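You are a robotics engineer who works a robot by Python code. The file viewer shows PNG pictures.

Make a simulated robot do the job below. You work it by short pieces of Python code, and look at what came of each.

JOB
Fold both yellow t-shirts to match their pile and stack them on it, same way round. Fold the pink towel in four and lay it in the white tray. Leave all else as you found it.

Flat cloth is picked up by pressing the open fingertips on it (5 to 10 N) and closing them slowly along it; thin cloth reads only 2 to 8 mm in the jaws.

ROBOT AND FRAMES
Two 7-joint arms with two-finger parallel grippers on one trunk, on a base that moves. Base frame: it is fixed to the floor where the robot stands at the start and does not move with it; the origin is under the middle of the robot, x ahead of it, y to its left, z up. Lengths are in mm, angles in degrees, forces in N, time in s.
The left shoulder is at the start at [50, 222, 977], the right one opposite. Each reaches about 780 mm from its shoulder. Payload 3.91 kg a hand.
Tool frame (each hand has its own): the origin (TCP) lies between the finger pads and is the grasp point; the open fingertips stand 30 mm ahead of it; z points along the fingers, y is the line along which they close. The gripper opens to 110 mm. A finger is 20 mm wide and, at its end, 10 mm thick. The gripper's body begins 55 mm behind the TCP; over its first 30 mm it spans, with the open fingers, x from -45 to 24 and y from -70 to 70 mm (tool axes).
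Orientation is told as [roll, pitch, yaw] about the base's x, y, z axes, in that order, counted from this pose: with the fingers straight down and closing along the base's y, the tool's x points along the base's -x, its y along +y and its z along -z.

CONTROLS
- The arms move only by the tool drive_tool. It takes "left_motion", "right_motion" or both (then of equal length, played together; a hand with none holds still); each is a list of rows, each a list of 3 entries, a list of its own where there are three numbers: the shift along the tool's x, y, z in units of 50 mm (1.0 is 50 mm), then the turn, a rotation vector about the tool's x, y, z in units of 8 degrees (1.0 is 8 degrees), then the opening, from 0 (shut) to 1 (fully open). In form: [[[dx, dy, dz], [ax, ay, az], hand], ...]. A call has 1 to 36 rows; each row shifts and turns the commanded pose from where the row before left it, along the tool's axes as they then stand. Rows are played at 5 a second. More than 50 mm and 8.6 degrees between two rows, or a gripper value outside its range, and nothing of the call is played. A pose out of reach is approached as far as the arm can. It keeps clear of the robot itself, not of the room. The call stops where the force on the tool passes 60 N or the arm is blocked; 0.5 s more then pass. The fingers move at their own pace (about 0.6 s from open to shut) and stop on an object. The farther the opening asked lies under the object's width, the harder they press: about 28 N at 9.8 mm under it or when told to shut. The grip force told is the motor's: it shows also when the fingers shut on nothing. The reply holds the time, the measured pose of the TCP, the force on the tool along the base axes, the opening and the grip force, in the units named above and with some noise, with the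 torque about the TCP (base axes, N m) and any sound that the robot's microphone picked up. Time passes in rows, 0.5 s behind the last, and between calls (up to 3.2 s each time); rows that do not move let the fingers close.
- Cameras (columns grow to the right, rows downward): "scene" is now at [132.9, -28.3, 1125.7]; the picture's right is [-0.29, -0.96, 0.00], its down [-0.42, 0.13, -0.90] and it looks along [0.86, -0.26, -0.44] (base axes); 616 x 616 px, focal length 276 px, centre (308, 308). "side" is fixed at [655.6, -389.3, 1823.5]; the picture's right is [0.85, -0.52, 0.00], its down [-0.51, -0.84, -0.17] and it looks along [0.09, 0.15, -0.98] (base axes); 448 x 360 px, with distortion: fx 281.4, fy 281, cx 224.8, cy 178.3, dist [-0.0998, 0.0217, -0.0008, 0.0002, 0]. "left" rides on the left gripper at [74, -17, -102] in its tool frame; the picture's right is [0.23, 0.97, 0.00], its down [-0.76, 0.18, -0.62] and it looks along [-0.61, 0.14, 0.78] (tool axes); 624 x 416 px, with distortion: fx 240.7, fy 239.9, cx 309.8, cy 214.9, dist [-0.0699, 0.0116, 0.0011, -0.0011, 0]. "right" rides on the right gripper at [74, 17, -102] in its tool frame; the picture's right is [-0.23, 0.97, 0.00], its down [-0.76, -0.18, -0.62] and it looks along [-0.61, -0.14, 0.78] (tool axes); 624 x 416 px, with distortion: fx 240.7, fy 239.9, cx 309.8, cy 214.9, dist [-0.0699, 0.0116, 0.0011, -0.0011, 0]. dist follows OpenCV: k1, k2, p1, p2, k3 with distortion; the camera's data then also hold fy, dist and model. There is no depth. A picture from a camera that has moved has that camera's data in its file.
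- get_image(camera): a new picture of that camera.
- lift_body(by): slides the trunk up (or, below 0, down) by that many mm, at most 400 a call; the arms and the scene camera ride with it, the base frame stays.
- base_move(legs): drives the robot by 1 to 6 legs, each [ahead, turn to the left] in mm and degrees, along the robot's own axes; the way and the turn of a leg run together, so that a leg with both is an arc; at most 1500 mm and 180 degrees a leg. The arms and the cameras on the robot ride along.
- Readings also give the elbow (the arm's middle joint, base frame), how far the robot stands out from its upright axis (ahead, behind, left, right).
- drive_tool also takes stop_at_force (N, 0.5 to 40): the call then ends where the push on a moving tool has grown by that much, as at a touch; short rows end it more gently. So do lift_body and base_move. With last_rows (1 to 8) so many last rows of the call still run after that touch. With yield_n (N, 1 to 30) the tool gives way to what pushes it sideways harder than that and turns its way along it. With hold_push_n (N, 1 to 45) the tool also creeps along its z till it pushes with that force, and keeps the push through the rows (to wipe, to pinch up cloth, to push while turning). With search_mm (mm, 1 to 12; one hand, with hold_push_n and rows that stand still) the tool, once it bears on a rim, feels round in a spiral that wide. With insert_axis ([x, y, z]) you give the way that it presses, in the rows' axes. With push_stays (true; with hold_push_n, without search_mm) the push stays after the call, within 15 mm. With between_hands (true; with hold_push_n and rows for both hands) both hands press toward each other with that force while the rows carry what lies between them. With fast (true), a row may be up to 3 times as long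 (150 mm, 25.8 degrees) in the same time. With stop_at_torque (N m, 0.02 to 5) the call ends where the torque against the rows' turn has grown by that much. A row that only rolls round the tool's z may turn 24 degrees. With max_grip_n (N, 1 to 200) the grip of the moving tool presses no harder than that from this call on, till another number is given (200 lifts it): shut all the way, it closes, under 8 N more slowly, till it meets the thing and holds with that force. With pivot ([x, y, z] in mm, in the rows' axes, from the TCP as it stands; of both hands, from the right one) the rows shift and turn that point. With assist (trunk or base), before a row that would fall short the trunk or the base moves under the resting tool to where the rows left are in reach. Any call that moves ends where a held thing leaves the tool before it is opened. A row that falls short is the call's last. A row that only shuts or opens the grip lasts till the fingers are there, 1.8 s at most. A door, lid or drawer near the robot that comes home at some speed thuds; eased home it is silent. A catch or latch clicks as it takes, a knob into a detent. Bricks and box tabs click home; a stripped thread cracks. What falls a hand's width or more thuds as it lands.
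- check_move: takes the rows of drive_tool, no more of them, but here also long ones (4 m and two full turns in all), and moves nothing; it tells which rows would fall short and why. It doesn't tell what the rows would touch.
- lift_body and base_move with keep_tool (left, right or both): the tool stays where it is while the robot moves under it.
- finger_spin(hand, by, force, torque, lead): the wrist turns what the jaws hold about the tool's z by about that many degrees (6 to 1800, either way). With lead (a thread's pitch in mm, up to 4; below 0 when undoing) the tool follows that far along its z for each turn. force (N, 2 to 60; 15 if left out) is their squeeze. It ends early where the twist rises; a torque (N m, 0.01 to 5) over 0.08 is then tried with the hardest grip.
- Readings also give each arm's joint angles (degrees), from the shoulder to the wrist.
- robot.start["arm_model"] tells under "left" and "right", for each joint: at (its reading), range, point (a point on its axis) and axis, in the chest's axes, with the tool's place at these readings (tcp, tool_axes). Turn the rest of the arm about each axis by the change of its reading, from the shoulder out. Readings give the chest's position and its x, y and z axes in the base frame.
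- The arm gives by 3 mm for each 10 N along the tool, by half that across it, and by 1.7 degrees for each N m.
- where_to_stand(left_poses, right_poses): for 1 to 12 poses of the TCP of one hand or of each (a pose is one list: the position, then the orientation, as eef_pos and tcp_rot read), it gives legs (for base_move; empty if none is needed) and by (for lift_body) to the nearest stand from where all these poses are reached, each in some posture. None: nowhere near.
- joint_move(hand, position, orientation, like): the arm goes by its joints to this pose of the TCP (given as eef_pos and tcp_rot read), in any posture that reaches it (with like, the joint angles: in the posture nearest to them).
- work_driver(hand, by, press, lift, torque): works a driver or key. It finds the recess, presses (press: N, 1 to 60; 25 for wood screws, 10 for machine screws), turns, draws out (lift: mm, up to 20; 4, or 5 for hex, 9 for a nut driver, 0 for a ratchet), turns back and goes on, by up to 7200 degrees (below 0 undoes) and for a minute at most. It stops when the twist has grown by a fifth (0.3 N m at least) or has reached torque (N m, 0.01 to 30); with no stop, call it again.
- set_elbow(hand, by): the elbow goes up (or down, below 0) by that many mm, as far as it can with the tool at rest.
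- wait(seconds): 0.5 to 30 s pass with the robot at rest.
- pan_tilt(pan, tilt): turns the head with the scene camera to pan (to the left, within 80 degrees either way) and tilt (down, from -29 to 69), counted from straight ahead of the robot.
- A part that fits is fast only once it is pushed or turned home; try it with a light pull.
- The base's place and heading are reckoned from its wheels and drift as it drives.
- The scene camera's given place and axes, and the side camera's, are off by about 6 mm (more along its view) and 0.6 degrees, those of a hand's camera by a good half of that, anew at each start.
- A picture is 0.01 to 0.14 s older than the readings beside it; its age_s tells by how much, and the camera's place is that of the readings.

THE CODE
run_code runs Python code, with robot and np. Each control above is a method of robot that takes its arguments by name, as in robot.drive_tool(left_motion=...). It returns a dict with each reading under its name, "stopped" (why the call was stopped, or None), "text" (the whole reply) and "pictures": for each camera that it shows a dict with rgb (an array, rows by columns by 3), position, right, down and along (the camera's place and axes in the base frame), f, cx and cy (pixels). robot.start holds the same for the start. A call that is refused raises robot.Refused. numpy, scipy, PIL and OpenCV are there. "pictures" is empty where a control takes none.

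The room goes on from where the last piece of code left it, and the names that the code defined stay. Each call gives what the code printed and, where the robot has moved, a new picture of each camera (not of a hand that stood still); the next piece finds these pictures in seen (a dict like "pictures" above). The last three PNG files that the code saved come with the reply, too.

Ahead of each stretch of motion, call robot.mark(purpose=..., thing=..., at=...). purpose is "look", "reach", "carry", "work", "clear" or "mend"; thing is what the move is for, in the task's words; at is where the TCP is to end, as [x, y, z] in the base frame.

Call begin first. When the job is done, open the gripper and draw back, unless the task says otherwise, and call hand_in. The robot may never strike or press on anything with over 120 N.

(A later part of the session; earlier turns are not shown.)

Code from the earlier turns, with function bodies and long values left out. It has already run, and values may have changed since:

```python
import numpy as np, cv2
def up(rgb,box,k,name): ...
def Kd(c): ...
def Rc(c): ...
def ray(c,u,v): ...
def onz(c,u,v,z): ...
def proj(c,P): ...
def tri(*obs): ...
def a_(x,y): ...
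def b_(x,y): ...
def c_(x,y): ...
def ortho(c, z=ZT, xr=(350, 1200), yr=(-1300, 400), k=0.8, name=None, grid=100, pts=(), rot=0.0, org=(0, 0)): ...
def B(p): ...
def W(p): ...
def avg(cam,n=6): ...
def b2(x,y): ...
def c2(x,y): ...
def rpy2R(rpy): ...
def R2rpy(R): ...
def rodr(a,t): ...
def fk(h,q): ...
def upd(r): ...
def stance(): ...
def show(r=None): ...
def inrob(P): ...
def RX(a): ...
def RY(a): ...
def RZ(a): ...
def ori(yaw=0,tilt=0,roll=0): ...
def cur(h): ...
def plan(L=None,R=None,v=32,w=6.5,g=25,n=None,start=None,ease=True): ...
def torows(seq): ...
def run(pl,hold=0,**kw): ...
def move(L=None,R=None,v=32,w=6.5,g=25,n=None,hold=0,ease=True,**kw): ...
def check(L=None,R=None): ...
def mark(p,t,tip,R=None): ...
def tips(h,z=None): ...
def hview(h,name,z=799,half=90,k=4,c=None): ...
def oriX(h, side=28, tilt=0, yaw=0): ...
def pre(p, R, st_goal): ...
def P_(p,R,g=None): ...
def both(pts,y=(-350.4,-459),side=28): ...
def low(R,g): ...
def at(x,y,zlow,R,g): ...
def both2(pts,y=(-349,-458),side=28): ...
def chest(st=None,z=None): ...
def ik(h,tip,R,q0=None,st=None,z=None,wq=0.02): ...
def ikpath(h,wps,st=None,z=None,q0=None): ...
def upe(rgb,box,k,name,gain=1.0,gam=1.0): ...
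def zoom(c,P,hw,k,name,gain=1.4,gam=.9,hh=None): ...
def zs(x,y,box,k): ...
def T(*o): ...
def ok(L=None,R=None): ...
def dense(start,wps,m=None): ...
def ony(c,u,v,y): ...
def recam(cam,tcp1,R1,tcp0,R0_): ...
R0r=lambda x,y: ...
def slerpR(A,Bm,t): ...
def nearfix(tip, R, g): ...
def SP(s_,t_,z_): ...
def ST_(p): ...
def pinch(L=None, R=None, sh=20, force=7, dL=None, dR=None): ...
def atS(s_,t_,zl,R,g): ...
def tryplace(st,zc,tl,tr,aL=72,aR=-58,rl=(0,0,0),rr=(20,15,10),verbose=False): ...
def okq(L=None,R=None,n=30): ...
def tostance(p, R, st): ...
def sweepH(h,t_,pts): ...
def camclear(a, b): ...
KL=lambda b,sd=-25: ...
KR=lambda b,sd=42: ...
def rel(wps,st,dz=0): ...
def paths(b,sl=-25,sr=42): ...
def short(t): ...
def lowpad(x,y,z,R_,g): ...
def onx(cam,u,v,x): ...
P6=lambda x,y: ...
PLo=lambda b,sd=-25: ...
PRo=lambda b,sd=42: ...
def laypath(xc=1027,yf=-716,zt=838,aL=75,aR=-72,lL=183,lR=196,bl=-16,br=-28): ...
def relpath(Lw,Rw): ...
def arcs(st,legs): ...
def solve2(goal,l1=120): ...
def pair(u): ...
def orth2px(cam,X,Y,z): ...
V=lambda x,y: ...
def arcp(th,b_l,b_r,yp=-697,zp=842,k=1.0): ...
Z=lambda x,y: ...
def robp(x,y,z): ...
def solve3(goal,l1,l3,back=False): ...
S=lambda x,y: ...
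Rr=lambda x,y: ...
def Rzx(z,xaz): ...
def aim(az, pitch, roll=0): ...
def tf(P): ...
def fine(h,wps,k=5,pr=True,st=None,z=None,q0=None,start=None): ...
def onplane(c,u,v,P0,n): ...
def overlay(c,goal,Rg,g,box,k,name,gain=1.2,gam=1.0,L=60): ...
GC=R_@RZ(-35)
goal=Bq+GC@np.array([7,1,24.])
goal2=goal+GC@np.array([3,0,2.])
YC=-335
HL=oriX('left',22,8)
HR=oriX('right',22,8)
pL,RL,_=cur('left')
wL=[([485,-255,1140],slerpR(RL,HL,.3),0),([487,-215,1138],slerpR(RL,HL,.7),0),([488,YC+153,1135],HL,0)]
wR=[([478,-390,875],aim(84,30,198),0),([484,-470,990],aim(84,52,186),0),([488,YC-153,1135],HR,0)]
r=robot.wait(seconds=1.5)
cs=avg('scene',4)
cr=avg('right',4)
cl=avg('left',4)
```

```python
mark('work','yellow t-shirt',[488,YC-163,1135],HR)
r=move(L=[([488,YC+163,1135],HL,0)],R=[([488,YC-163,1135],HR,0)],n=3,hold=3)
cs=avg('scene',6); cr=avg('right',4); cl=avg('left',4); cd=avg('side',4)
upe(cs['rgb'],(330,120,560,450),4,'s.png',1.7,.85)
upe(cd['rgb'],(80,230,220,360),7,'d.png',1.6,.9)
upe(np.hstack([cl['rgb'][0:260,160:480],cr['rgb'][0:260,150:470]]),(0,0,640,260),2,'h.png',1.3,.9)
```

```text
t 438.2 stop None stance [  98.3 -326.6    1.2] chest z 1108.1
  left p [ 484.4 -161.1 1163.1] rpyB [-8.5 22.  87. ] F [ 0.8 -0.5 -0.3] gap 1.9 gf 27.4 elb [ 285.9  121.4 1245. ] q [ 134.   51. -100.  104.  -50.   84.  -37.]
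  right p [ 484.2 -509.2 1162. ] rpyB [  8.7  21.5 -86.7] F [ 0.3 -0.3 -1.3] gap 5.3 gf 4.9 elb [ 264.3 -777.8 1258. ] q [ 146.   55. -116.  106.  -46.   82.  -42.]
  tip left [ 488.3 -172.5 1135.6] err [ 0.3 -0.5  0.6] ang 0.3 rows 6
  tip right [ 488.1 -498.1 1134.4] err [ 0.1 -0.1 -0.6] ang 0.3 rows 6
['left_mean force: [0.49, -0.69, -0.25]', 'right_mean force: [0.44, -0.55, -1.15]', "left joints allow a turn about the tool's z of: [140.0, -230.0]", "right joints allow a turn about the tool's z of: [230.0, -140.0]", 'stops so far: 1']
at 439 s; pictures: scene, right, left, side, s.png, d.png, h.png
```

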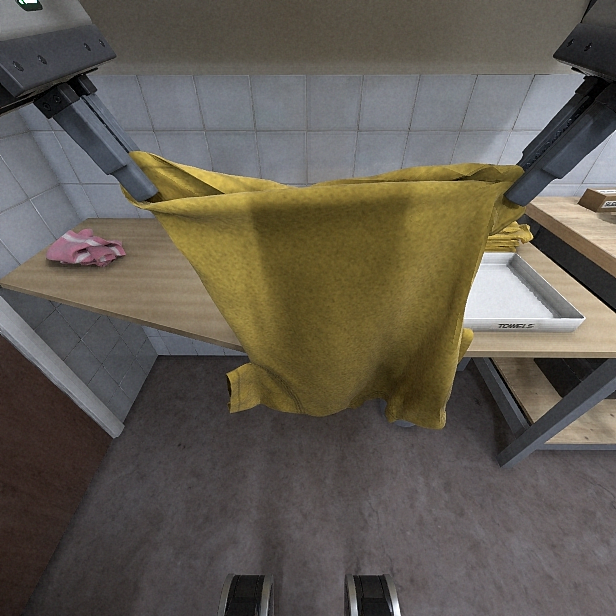

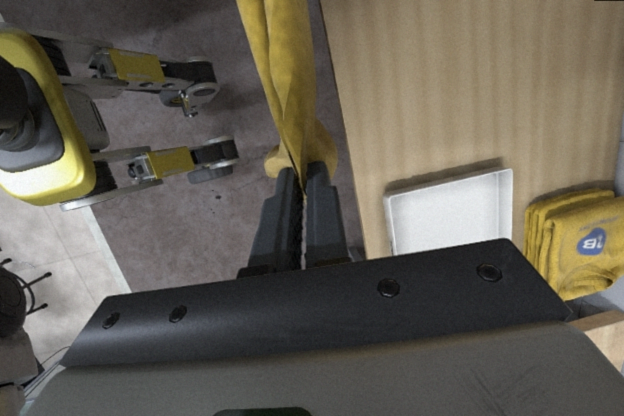

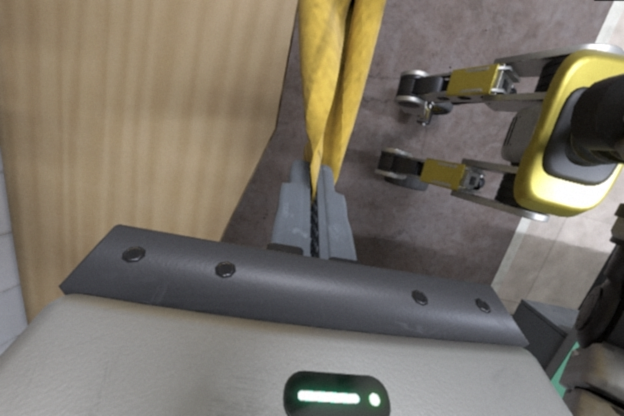

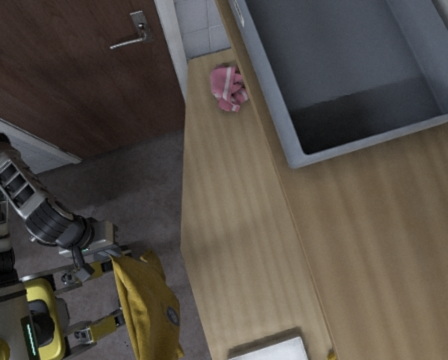

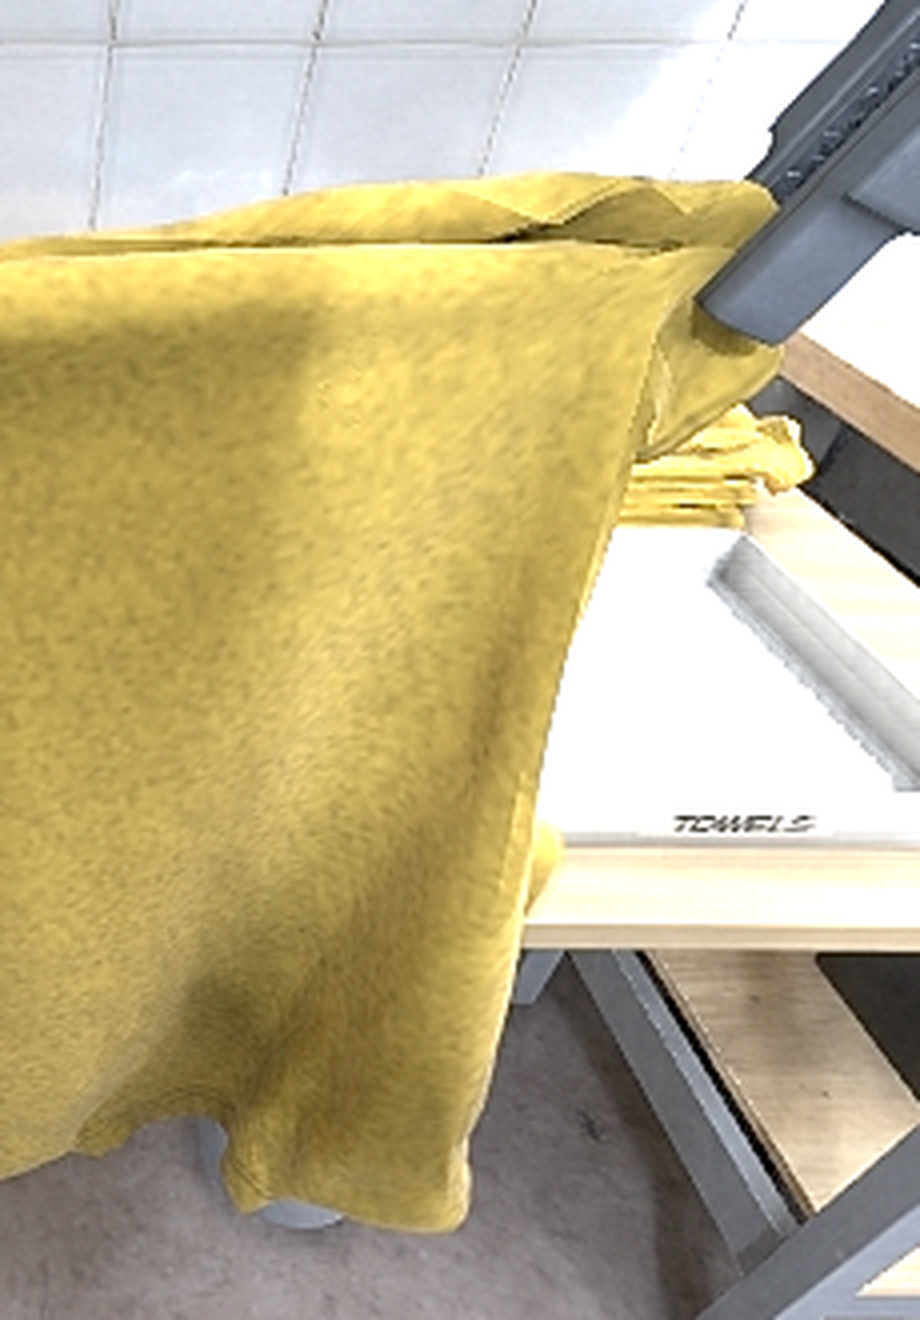

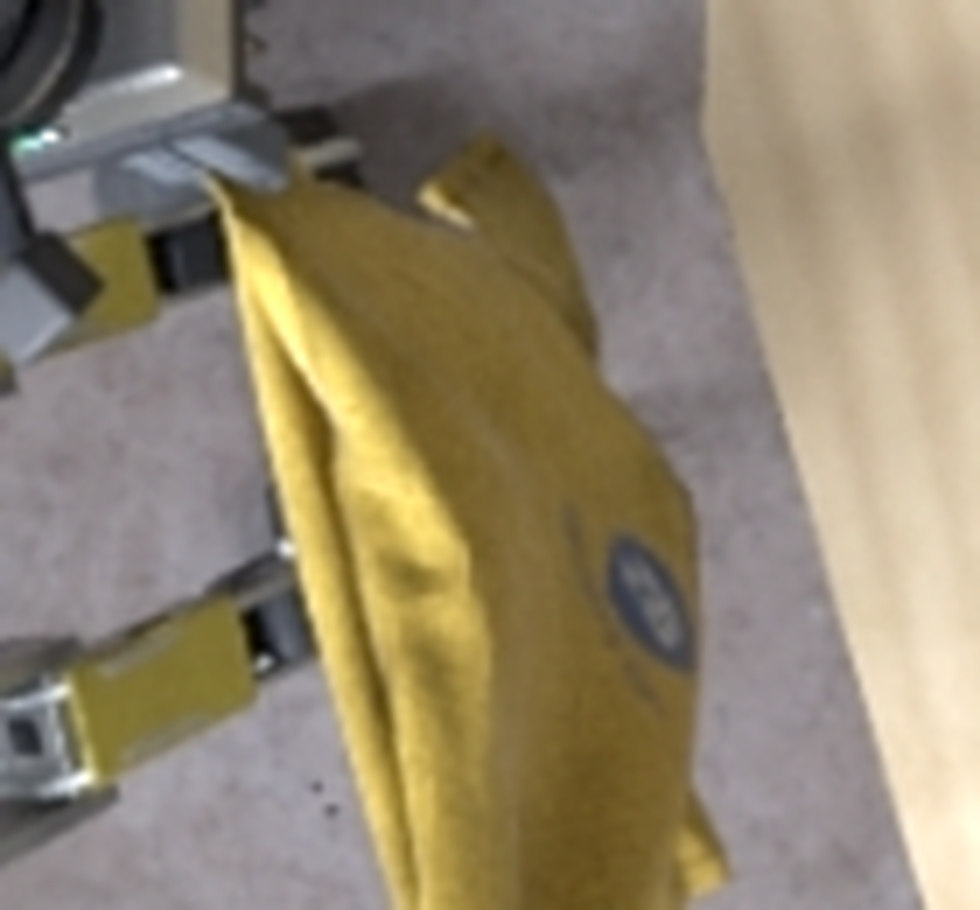

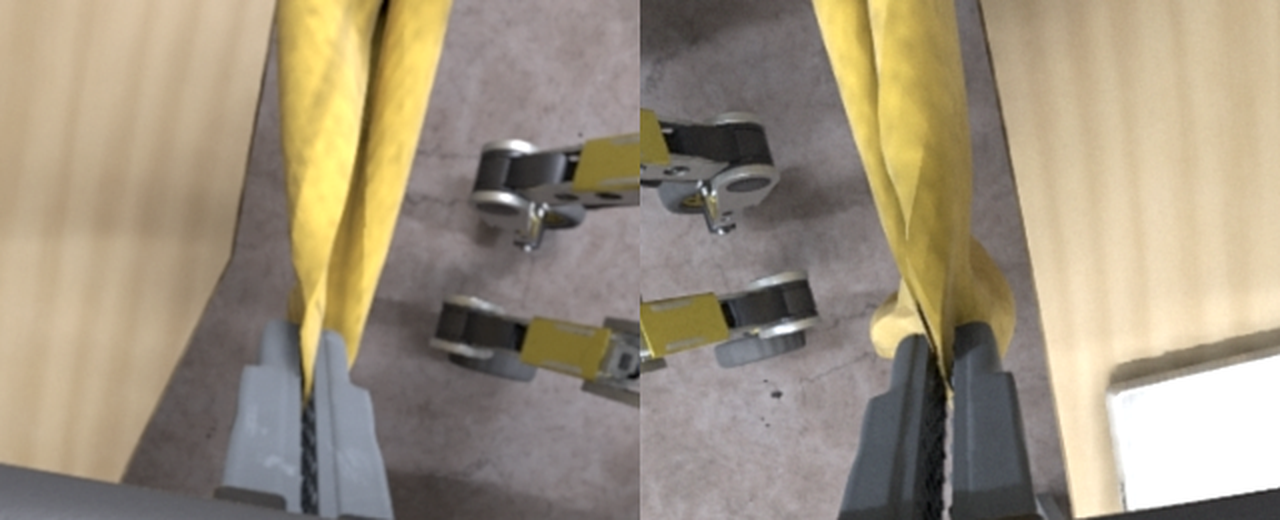

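```python
RLp=RZ(20)@Rzx([.2,-.25,-.95],-20)
GB=aim(72,12,180)
wL=[([488,YC+163,1135],HL,0),([487,-215,1138],slerpR(HL,RLp,.45),0),([485,-270,1140],RLp,0)]
wR=[([486,YC-172,1137],HR,30),([465,-500,985],aim(80,45,180),30),([445,-428,862],GB,24)]
print(okq(L=wL,R=wR)); fine('right',wR)
mark('mend','yellow t-shirt tucked hem corner',wR[-1][0],GB)
r=move(L=wL[:1],R=wR[:1],n=3,hold=2)
r=move(L=wL[1:],R=wR[1:],v=22,w=5)
r=robot.wait(seconds=3); upd(r)
cs=avg('scene',6); cr=avg('right',8)
upe(cs['rgb'],(200,150,420,480),4,'s.png',1.7,.85)
upe(cr['rgb'],(170,0,430,260),5,'r.png',1.2,1.0)
```

```text
every row is in reach
[ 486 -507 1137] q [ 147.   57. -116.  106.  -46.   83.  -43.] err 0.0 0.0 elb [ 262. -784. 1254.] wr [ 458. -589. 1339.]
[ 465 -500  985] q [ 131.   81. -127.  125.  -52.   55.  -47.] err 0.0 0.0 elb [ 216. -837. 1142.] wr [ 438. -653. 1141.]
[ 445 -428  862] q [  62.   76. -106.  123.   19.   22. -147.] err 0.0 0.0 elb [ 236. -831. 1062.] wr [ 379. -633.  908.]
t 440.3 stop None stance [  98.3 -326.6    1.2] chest z 1108.1
  left p [ 484.3 -160.4 1162. ] rpyB [-9.  21.4 86.4] F [ 0.1  1.4 -0.7] gap 1.9 gf 27.3 elb [ 284.9  121.1 1245. ] q [ 134.   52. -100.  104.  -51.   84.  -37.]
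  right p [ 482.4 -518.7 1164.7] rpyB [  8.7  22.  -86.7] F [ 1.3 -0.6 -0.8] gap 30.2 gf 0.1 elb [ 260.5 -782.9 1253. ] q [ 147.   57. -115.  105.  -46.   83.  -43.]
  tip left [ 488.3 -171.5 1134.4] err [ 0.3  0.5 -0.6] ang 0.6 rows 5
  tip right [ 486.3 -507.4 1137.2] err [ 0.3 -0.4  0.2] ang 0.2 rows 5
['left_mean force: [0.52, 1.24, -0.64]', 'right_mean force: [1.02, -0.98, -0.8]', "left joints allow a turn about the tool's z of: [140.0, -230.0]", "right joints allow a turn about the tool's z of: [230.0, -140.0]", 'stops so far: 1']
t 444.5 stop None stance [  98.3 -326.6    1.2] chest z 1107.5
  left p [ 476.1 -265.7 1168.7] rpyB [   9.5   16.1 -179.9] F [ 2.1  1.9 -0.6] gap 1.9 gf 27.3 elb [ 278.1   14.1 1347. ] q [ 152.   26. -116.  104.  -46.   71.   62.]
  right p [ 435.7 -456.1  868. ] rpyB [  -1.5   77.8 -109.9] F [-4.5 -3.4 -2.5] gap 24.3 gf 0.1 elb [ 232.  -829.4 1062. ] q [  62.   76. -106.  123.   19.   22. -146.]
  tip left [ 484.3 -270.7 1140.3] err [-0.7 -0.7  0.3] ang 0.1 rows 19
  tip right [ 444.9 -428.3  861.7] err [-0.1 -0.3 -0.3] ang 0.6 rows 19
["left joints allow a turn about the tool's z of: [250.0, -130.0]", "right joints allow a turn about the tool's z of: [340.0, -100.0]", 'stops so far: 1']
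at 448 s; pictures: scene, right, left, side, s.png, r.png
```

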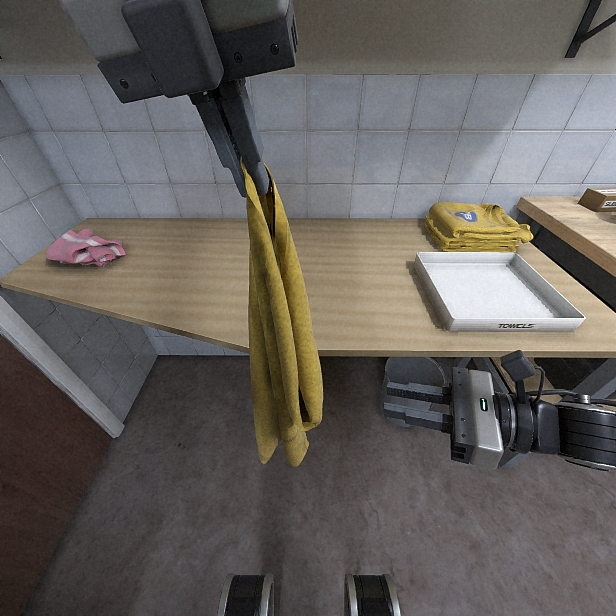

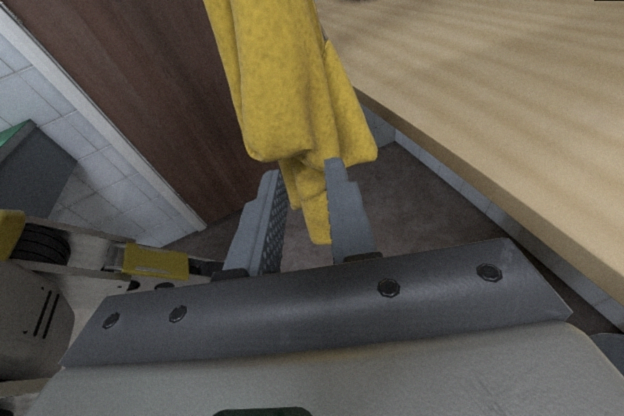

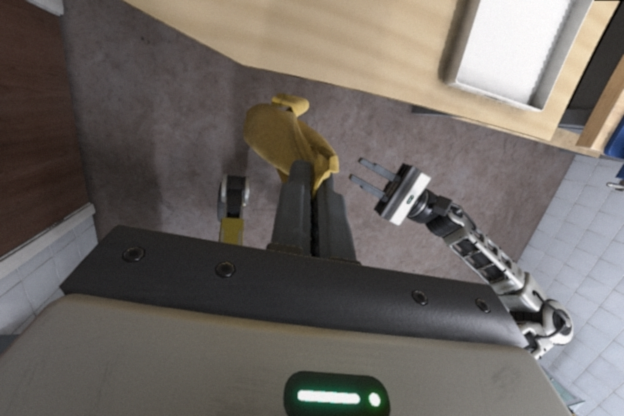

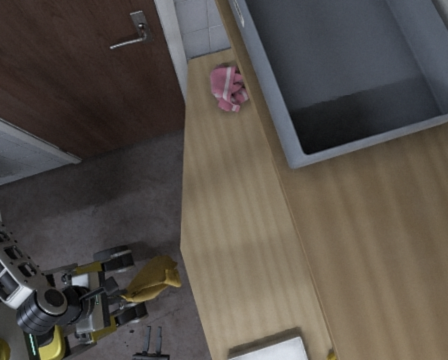

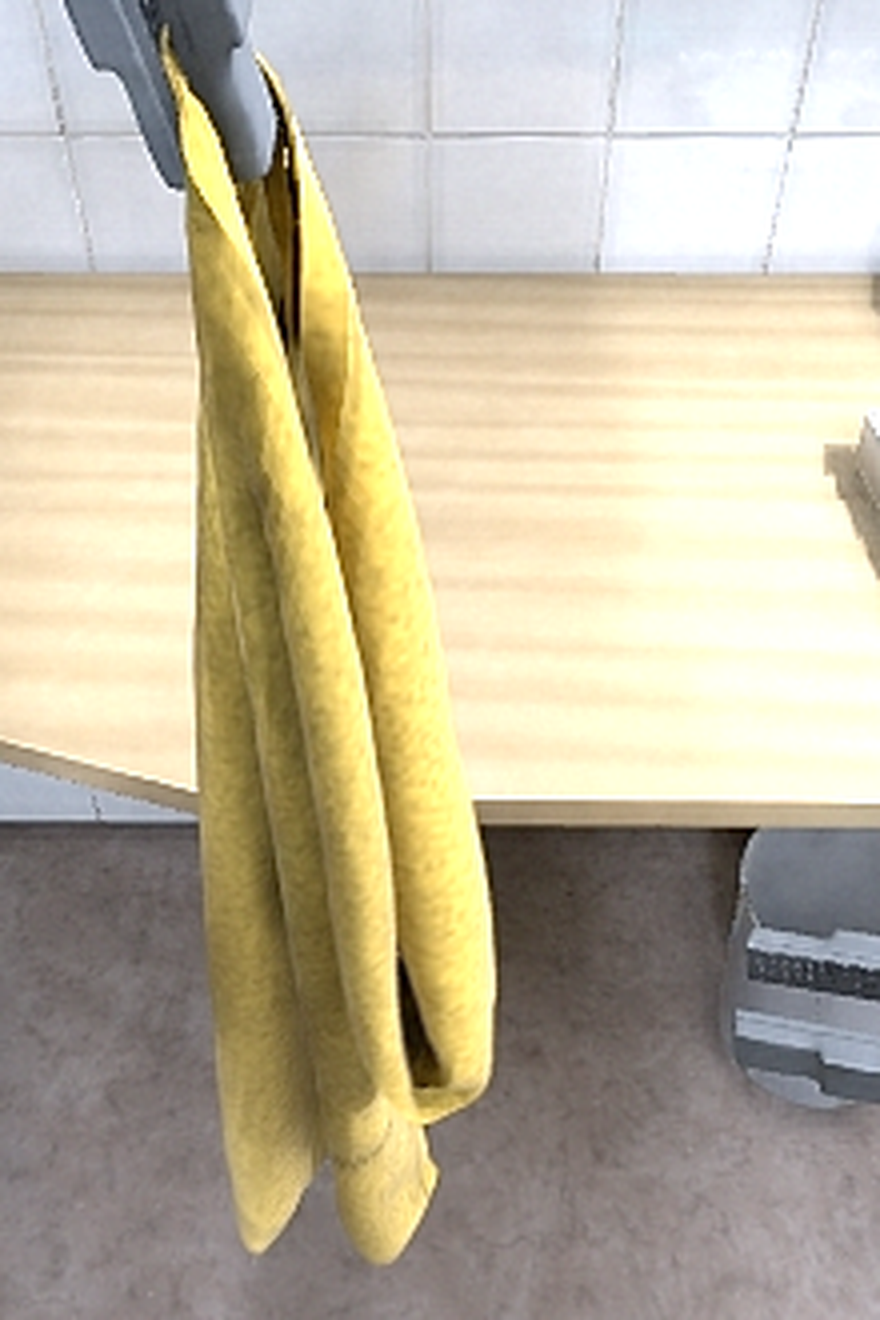

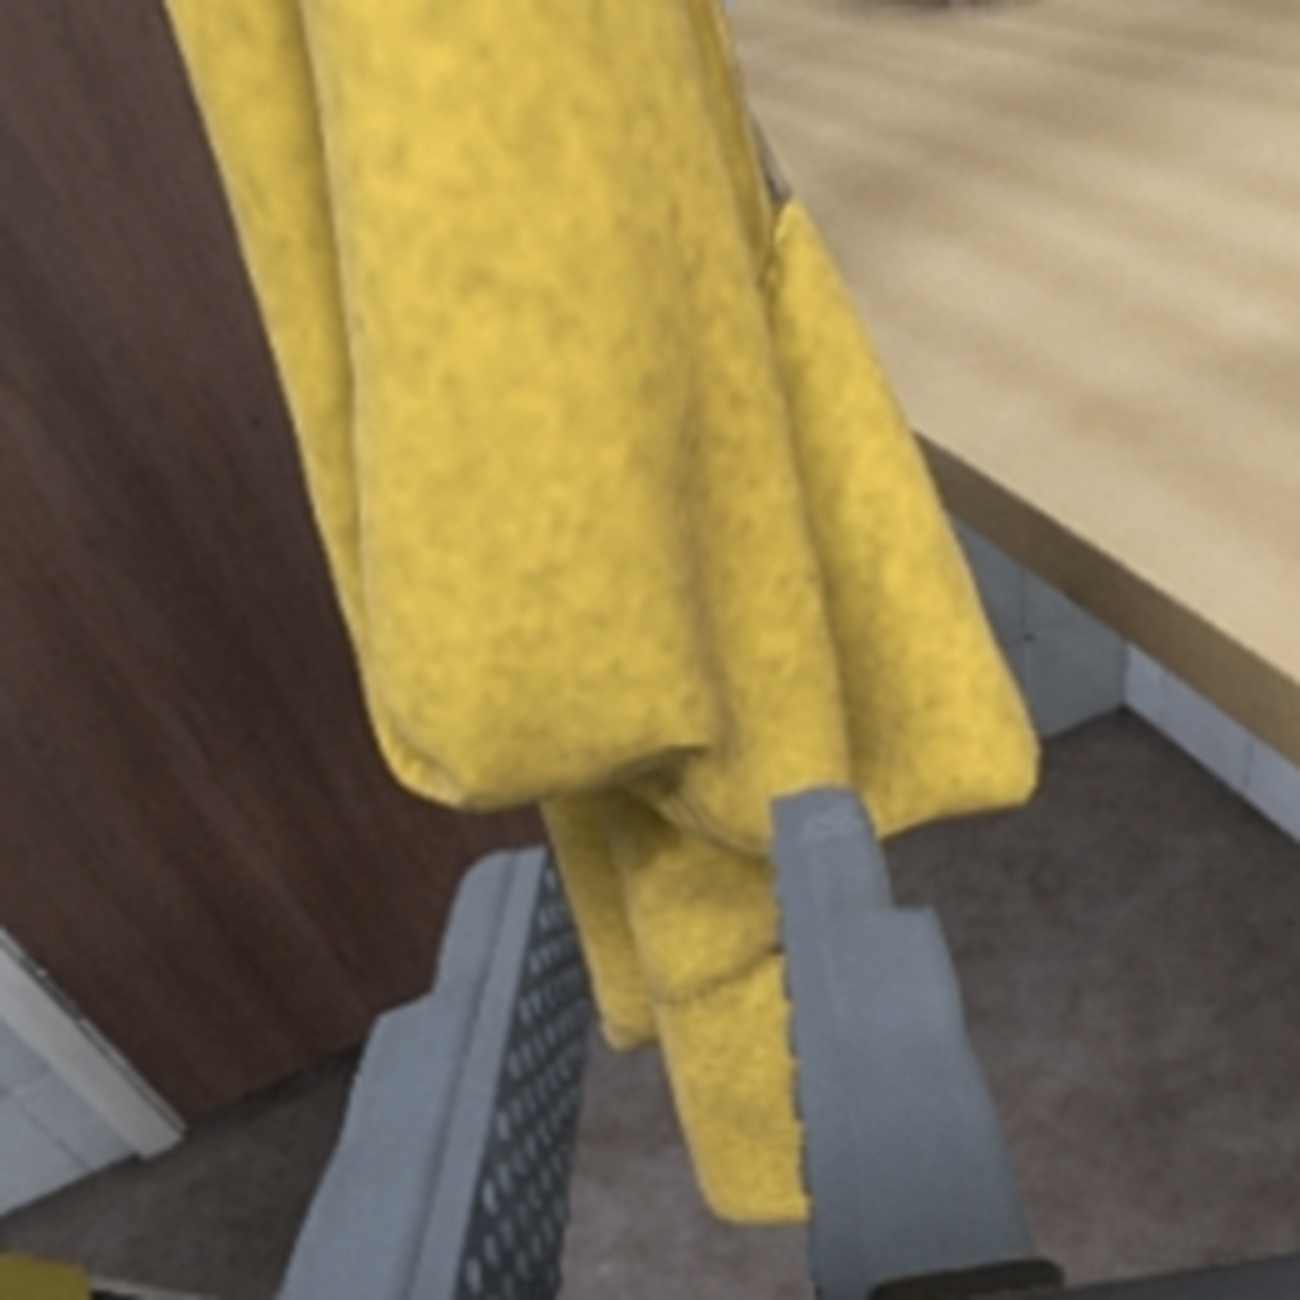

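```python
pL,RL,_=cur('left'); hemL=pL-25*RL[:,2]
for a,b in (((310,430),(255,158)),((322,420),(300,152)),((296,466),(320,243)),((264,463),(293,209))):
    P=T((cs,*a),(cr,*b)); print(np.linalg.norm(P-hemL).round())
cs=avg('scene',10)
upe(cs['rgb'],(270,360,335,470),12,'s.png',2.0,.8)
upe(cs['rgb'],(225,150,315,290),9,'s2.png',1.8,.85)
```

```text
[ 411.2 -321.8  821.1] [array([-0.6, -2.2]), array([-1.8,  2.5])]
353.0
[ 444.9 -339.2  811.4] [array([ -1.5, -10.1]), array([-9.6, 11.4])]
361.0
[ 444.2 -291.2  576.9] [array([-0.9, -2.7]), array([-1.7,  2.4])]
588.0
[ 427.3 -230.9  631.8] [array([-0.3, -1.2]), array([-0.7,  1. ])]
536.0
at 448 s; pictures: s.png, s2.png
```

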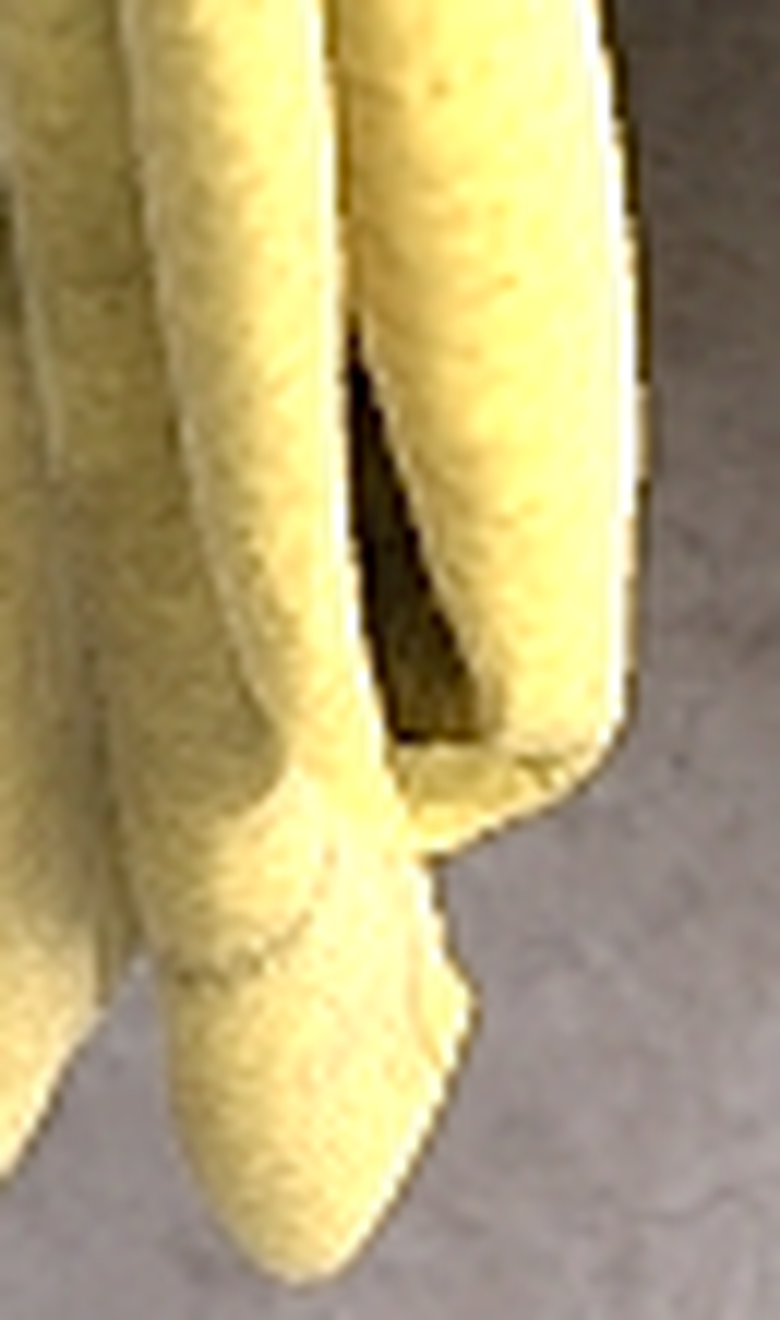

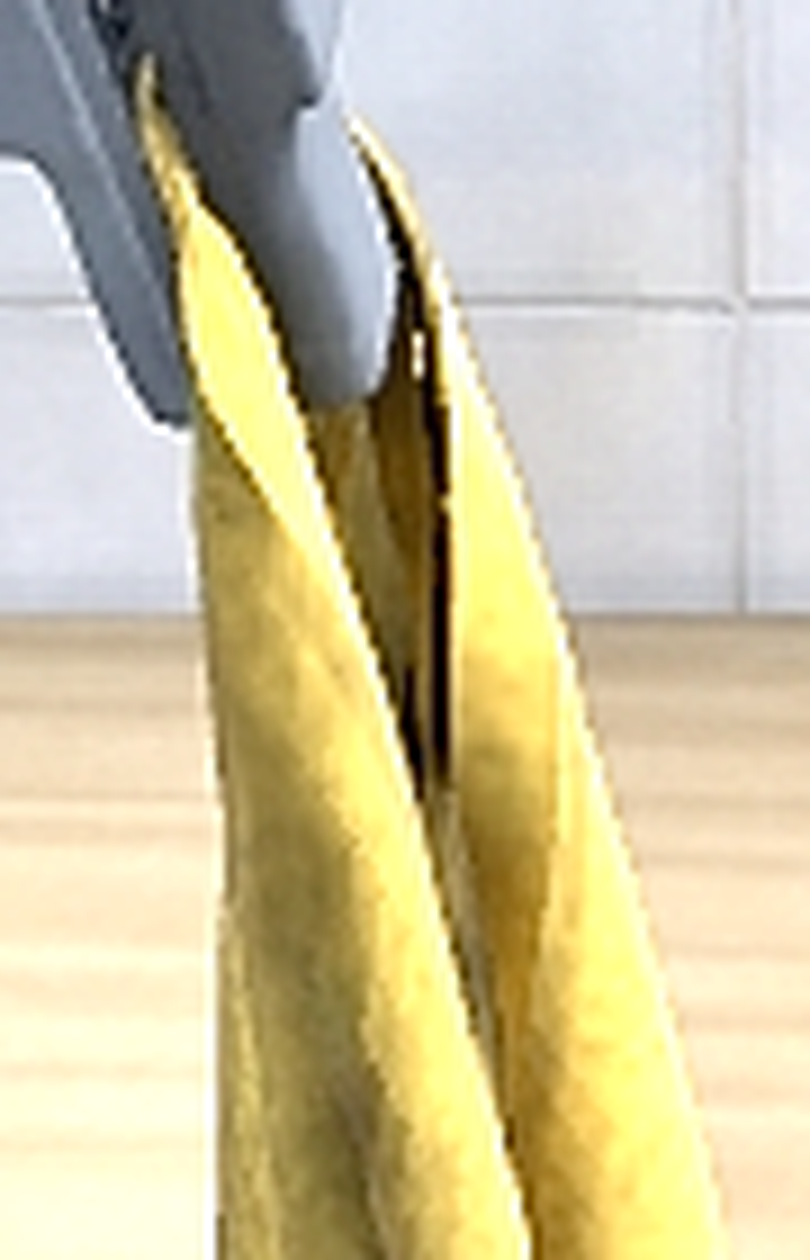

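```python
GD=aim(82,18,180)
wL=[([485,-270,1240],RL,0)]
wR=[([434,-375,730],GD,72)]
print(okq(L=wL,R=wR+[([450,-272,697],GD,72)][:0])); fine('right',wR+[([450,-272,697],GD,72)]); fine('left',wL)
mark('mend','yellow t-shirt sleeve',[450,-272,697],GD)
r=move(L=wL,R=wR,v=22,w=5)
r=robot.wait(seconds=1.0); upd(r)
cs=avg('scene',6); cr=avg('right',6)
upe(cs['rgb'],(230,330,420,500),5,'s.png',1.7,.85)
upe(cr['rgb'],(170,0,430,260),4,'r.png',1.2,1.0)
```

```text
every row is in reach
[ 434 -375  730] q [  54.   54. -109.  102.   16.   25. -152.] err 0.0 0.0 elb [ 307. -775.  990.] wr [ 405. -582.  798.]
[ 450 -272  697] q [  47.   35. -103.   91.   19.   17. -154.] err 0.0 0.0 elb [ 340. -700.  932.] wr [ 421. -479.  765.]
[ 485 -270 1240] q [ 155.   22. -111.   84.  -40.   87.   55.] err 0.0 0.0 elb [ 267.   -8. 1362.] wr [ 425. -233. 1448.]
t 450.0 stop None stance [  98.3 -326.6    1.2] chest z 1107.9
  left p [ 477.3 -265.3 1268.9] rpyB [  9.5  16.1 179.9] F [ 1.8  1.1 -0.2] gap 1.9 gf 26.9 elb [ 266.3   -8.5 1363. ] q [ 155.   21. -111.   84.  -40.   87.   55.]
  right p [ 429.1 -403.6  739. ] rpyB [  0.5  71.9 -97.1] F [-1.8 -2.1 -0.7] gap 72.4 gf 0.0 elb [ 305.3 -772.5  991. ] q [  54.   54. -110.  101.   15.   26. -151.]
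  tip left [ 485.5 -270.3 1240.5] err [ 0.5 -0.3  0.5] ang 0.0 rows 8
  tip right [ 432.9 -375.4  729.7] err [-1.1 -0.4 -0.3] ang 0.5 rows 8
["left joints allow a turn about the tool's z of: [240.0, -130.0]", "right joints allow a turn about the tool's z of: [350.0, -80.0]", 'stops so far: 1']
at 451 s; pictures: scene, right, left, side, s.png, r.png
```

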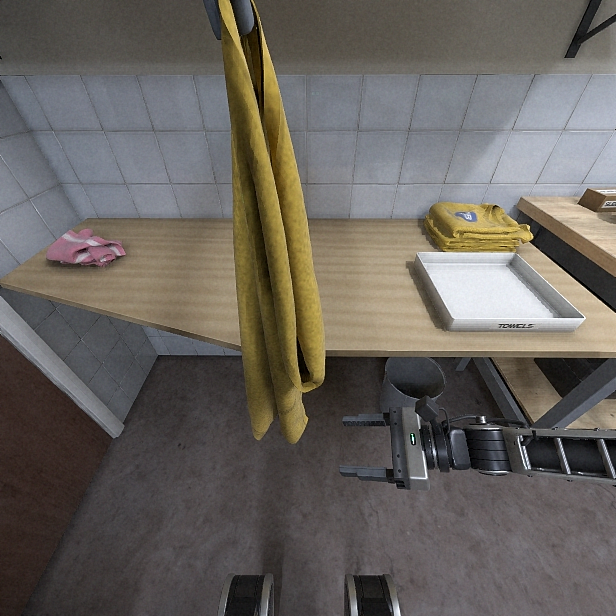

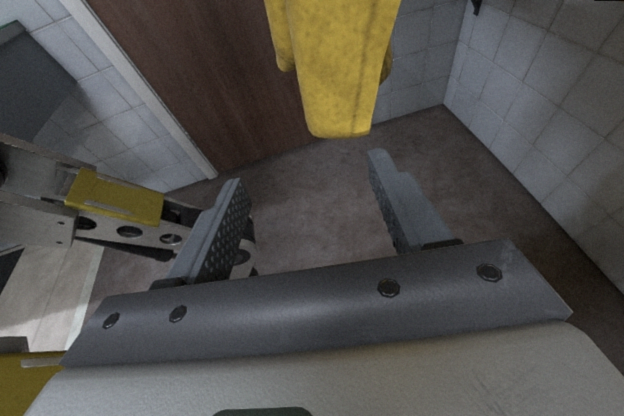

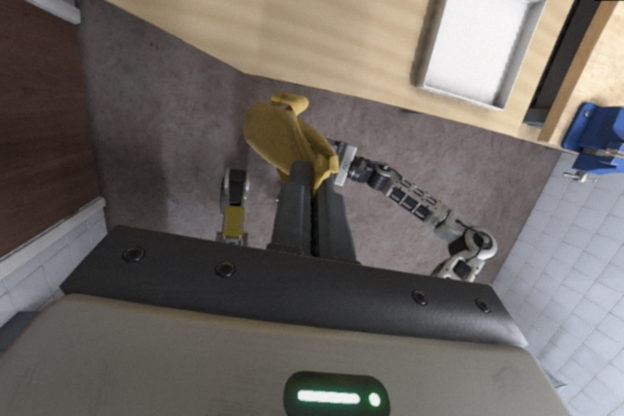

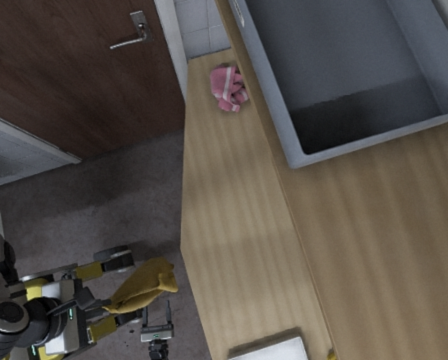

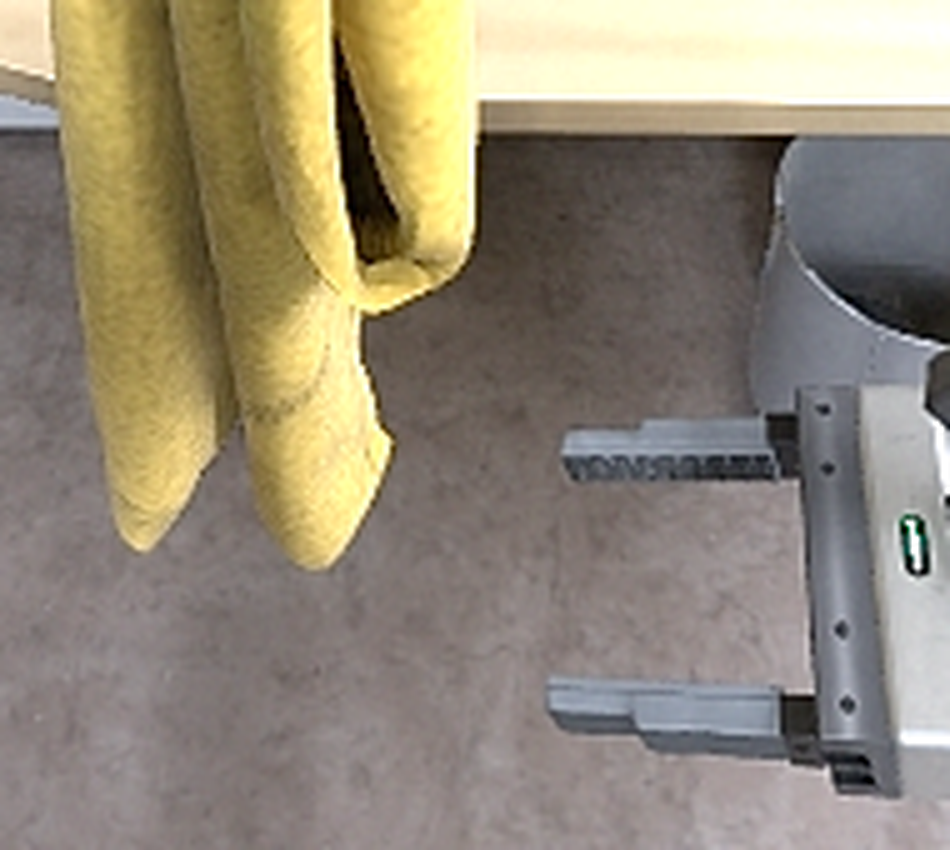

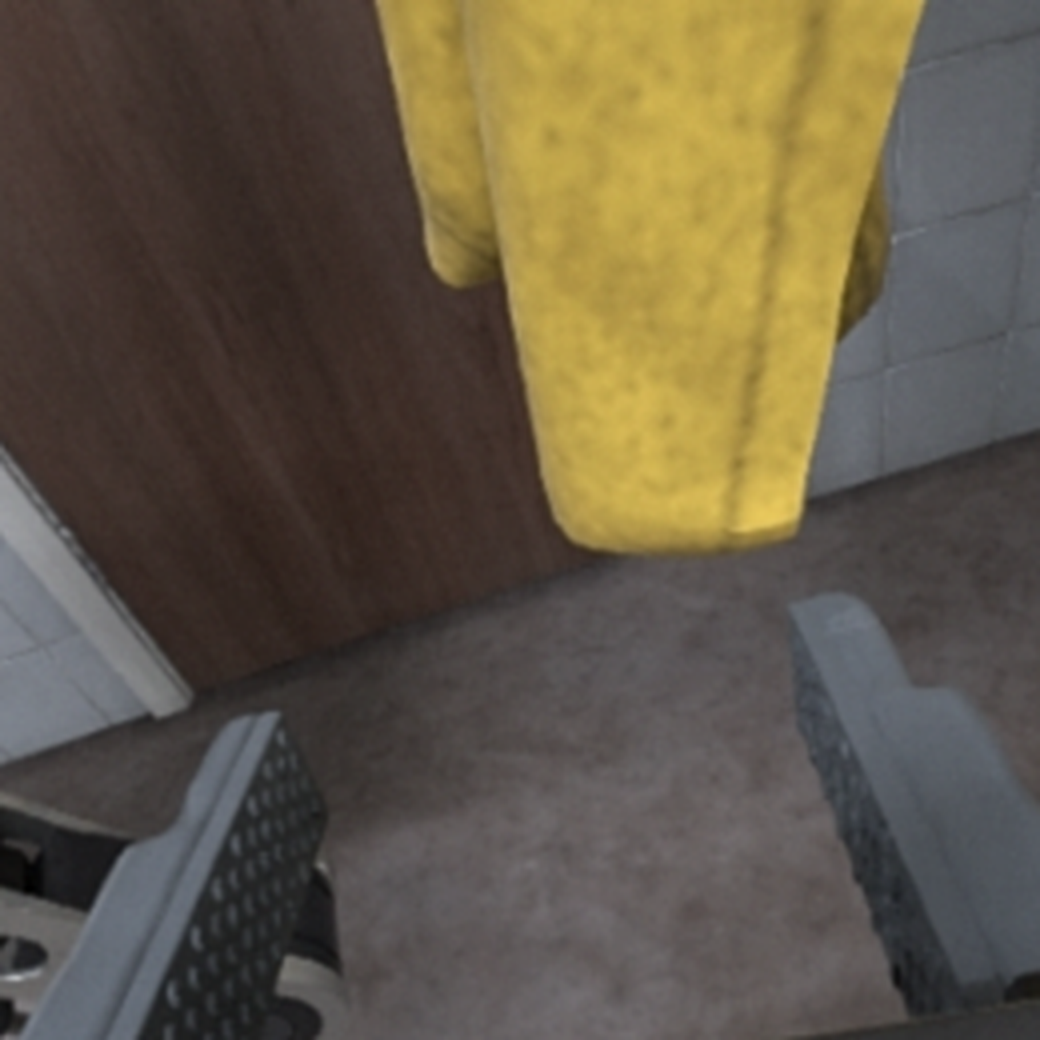

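```python
a=T((cs,293,443.5),(cr,312,135)); b=T((cs,308,418),(cr,369,132))
m=(a+b)/2; print(m, np.linalg.norm(a-b))
goal=m+np.array([5,0,16])+GD[:,2]*26
print(goal.round(), ok(R=[(goal-GD[:,2]*50,GD,90),(goal,GD,90)]))
if np.linalg.norm(a-b)<80:
    r=move(R=[(goal-GD[:,2]*50,GD,90),(goal,GD,90)],v=20,g=15)
    r=move(R=[(goal,GD,0)],n=5,hold=2,max_grip_n=200)
cs=avg('scene',3); cr=avg('right',3)
upe(cs['rgb'],(230,330,420,500),5,'s.png',1.7,.85)
```

```text
[ 442.3 -290.2  692.9] [array([-0.3, -1.6]), array([-2.1,  2.1])]
[ 489.  -318.3  700.2] [array([-0.1, -1.4]), array([-2.5,  2. ])]
[ 465.6 -304.3  696.5] 54.935143578587294
check: every row is in reach
[ 474. -280.  705.] True
t 452.8 stop None stance [  98.3 -326.6    1.2] chest z 1108.5
  left p [ 477.3 -265.  1268.3] rpyB [  9.5  16.1 179.9] F [1.7 1.1 0.1] gap 1.9 gf 27.4 elb [ 266.3   -8.5 1363.1] q [ 155.   22. -112.   84.  -40.   87.   55.]
  right p [ 470.2 -307.5  714.2] rpyB [  0.5  72.1 -97.7] F [-3.8 -5.2 -1.1] gap 89.5 gf 0.0 elb [ 350.  -697.1  946. ] q [  52.   35. -105.   88.   18.   20. -150.]
  tip right [ 474.3 -279.2  705. ] err [0.2 0.6 0.5] ang 0.3 rows 7
["right joints allow a turn about the tool's z of: [350.0, -80.0]", 'stops so far: 1']
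t 455.4 stop None stance [  98.3 -326.6    1.2] chest z 1108.5
  left p [ 477.3 -265.  1268.3] rpyB [  9.5  16.1 179.9] F [1.8 1.1 0. ] gap 1.9 gf 27.3 elb [ 266.3   -8.5 1363.1] q [ 155.   22. -112.   84.  -40.   87.   55.]
  right p [ 470.2 -308.2  714.1] rpyB [ -1.3  72.  -99.3] F [-3.3 -4.6 -0.7] gap 3.8 gf 28.4 elb [ 351.  -696.9  947. ] q [  52.   35. -105.   88.   18.   20. -149.]
  tip right [ 474.1 -280.   704.8] err [ 0.1 -0.2  0.3] ang 0.4 rows 7
['left_mean force: [1.89, 0.59, 0.0]', 'right_mean force: [-4.26, -3.58, -0.75]', "right joints allow a turn about the tool's z of: [350.0, -80.0]", 'stops so far: 1']
at 455 s; pictures: scene, right, side, s.png
```

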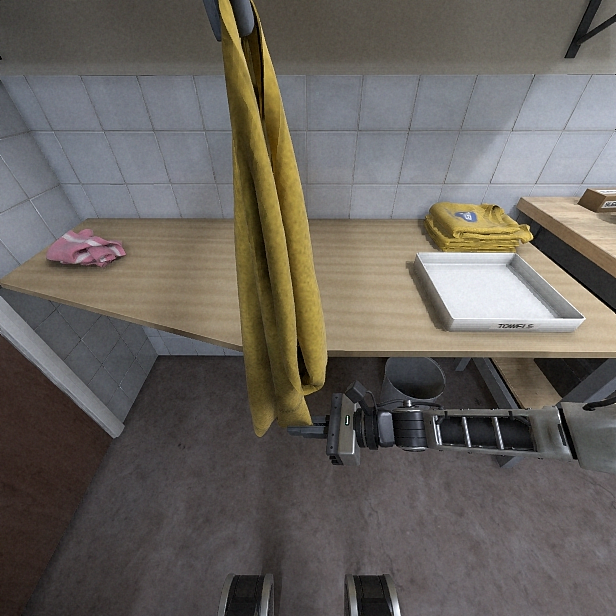

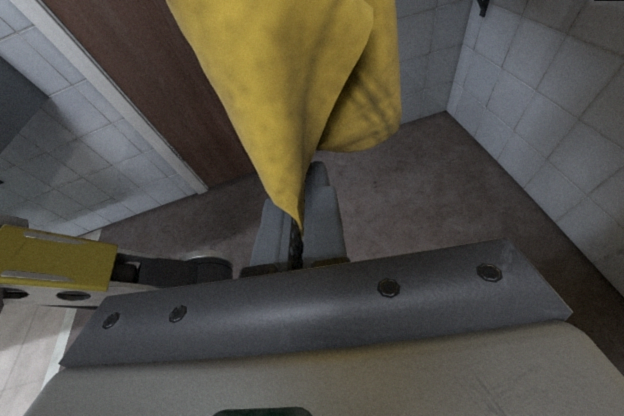

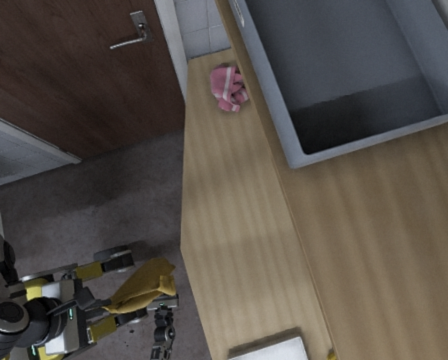

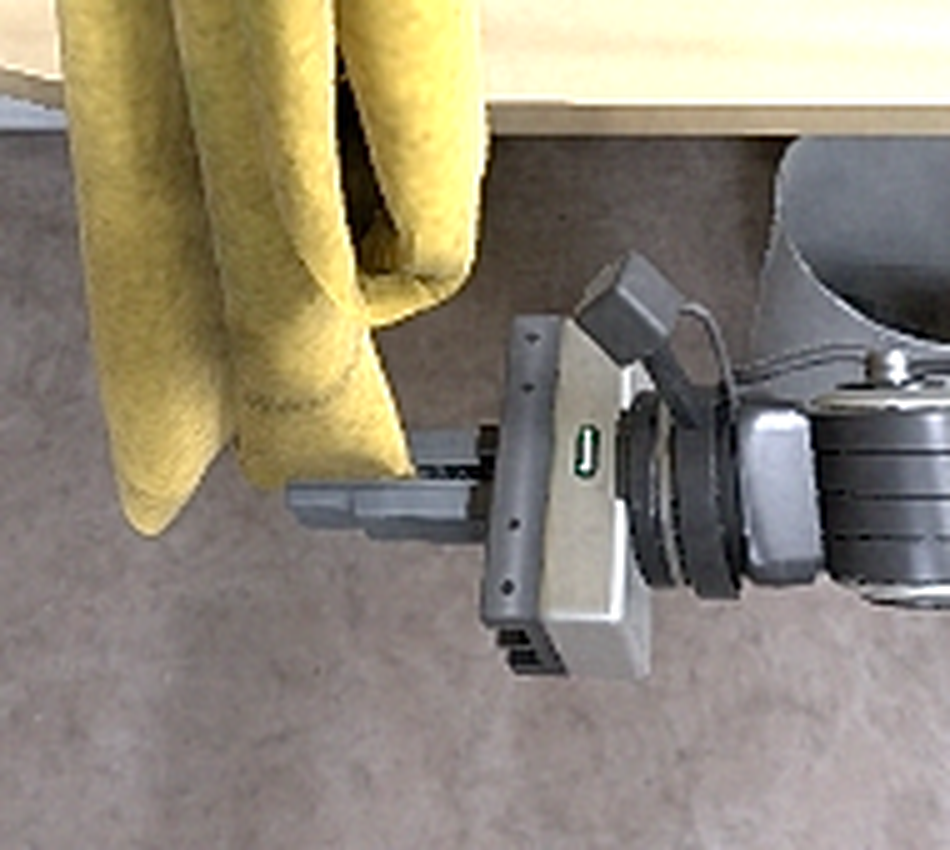

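```python
wL=[([485,-200,1200],Rzx([.2,-.3,-.93],-35),0),([485,-90,1055],aim(-78,58,180),0),([485,-145,905],aim(-80,42,180),0)]
wR=[([478,-450,765],aim(84,28,180),0),([480,-600,1000],aim(82,50,180),0),([480,-555,1220],aim(78,52,180),0)]
for a,b in zip(wL,wR): print(camclear(a,b),round(np.linalg.norm(np.array(a[0])-b[0])))
fine('left',wL); fine('right',wR); t=okq(L=wL,R=wR); print(t)
if t.startswith('every'):
    mark('mend','yellow t-shirt tucked hem',wR[-1][0],wR[-1][1])
    r=move(L=wL,R=wR,v=34,w=6.5)
    r=robot.wait(seconds=2.0); upd(r)
    cs=avg('scene',4); cl=avg('left',3)
    upe(cs['rgb'],(100,20,616,536),2,'s.png',1.7,.85)
```

```text
396.2 502
511.1 513
456.4 517
[ 485 -200 1200] q [ 147.   41. -107.   96.  -45.   86.   19.] err 0.0 0.0 elb [ 273.   79. 1305.] wr [ 441. -134. 1405.]
[ 485  -90 1055] q [ 129.   72. -110.  110.  -52.   78.  -41.] err 0.0 0.0 elb [ 226.  176. 1172.] wr [ 461.   24. 1242.]
[ 485 -145  905] q [ 105.   75. -119.  117.  -50.   44.  -63.] err 0.0 0.0 elb [ 231.  181. 1124.] wr [ 457.   16. 1052.]
[ 478 -450  765] q [  82.   59. -130.  102.    5.   30. -132.] err 0.0 0.0 elb [ 320. -792. 1074.] wr [ 458. -643.  868.]
[ 480 -600 1000] q [ 146.   85. -137.  110.  -49.   75.  -60.] err 0.0 0.0 elb [ 193. -842. 1132.] wr [ 460. -740. 1169.]
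[ 480 -555 1220] q [ 159.   61. -124.   92.  -31.   90.  -41.] err 0.0 0.0 elb [ 226. -799. 1252.] wr [ 452. -688. 1393.]
every row is in reach
t 460.2 stop None stance [  98.3 -326.6    1.2] chest z 1108.3
  left p [ 480.3 -123.8  924.5] rpyB [  0.3  48.2 100.5] F [ 1.6 -1.1  0.7] gap 1.9 gf 27.2 elb [ 231.   182.7 1122. ] q [ 104.   75. -117.  117.  -50.   44.  -62.]
  right p [ 475.2 -572.4 1243.3] rpyB [   0.3   37.9 -101.5] F [-1.  -2.5 -4.4] gap 3.8 gf 27.6 elb [ 255.5 -803.8 1215. ] q [138.  64. -95.  92. -41.  96. -33.]
  tip left [ 484.2 -145.8  904.5] err [-0.8 -0.8 -0.5] ang 0.4 rows 22
  tip right [ 479.  -554.3 1219.6] err [-1.   0.7 -0.4] ang 0.4 rows 22
["left joints allow a turn about the tool's z of: [110.0, -240.0]", "right joints allow a turn about the tool's z of: [220.0, -140.0]", 'stops so far: 1']
at 462 s; pictures: scene, right, left, side, s.png
```

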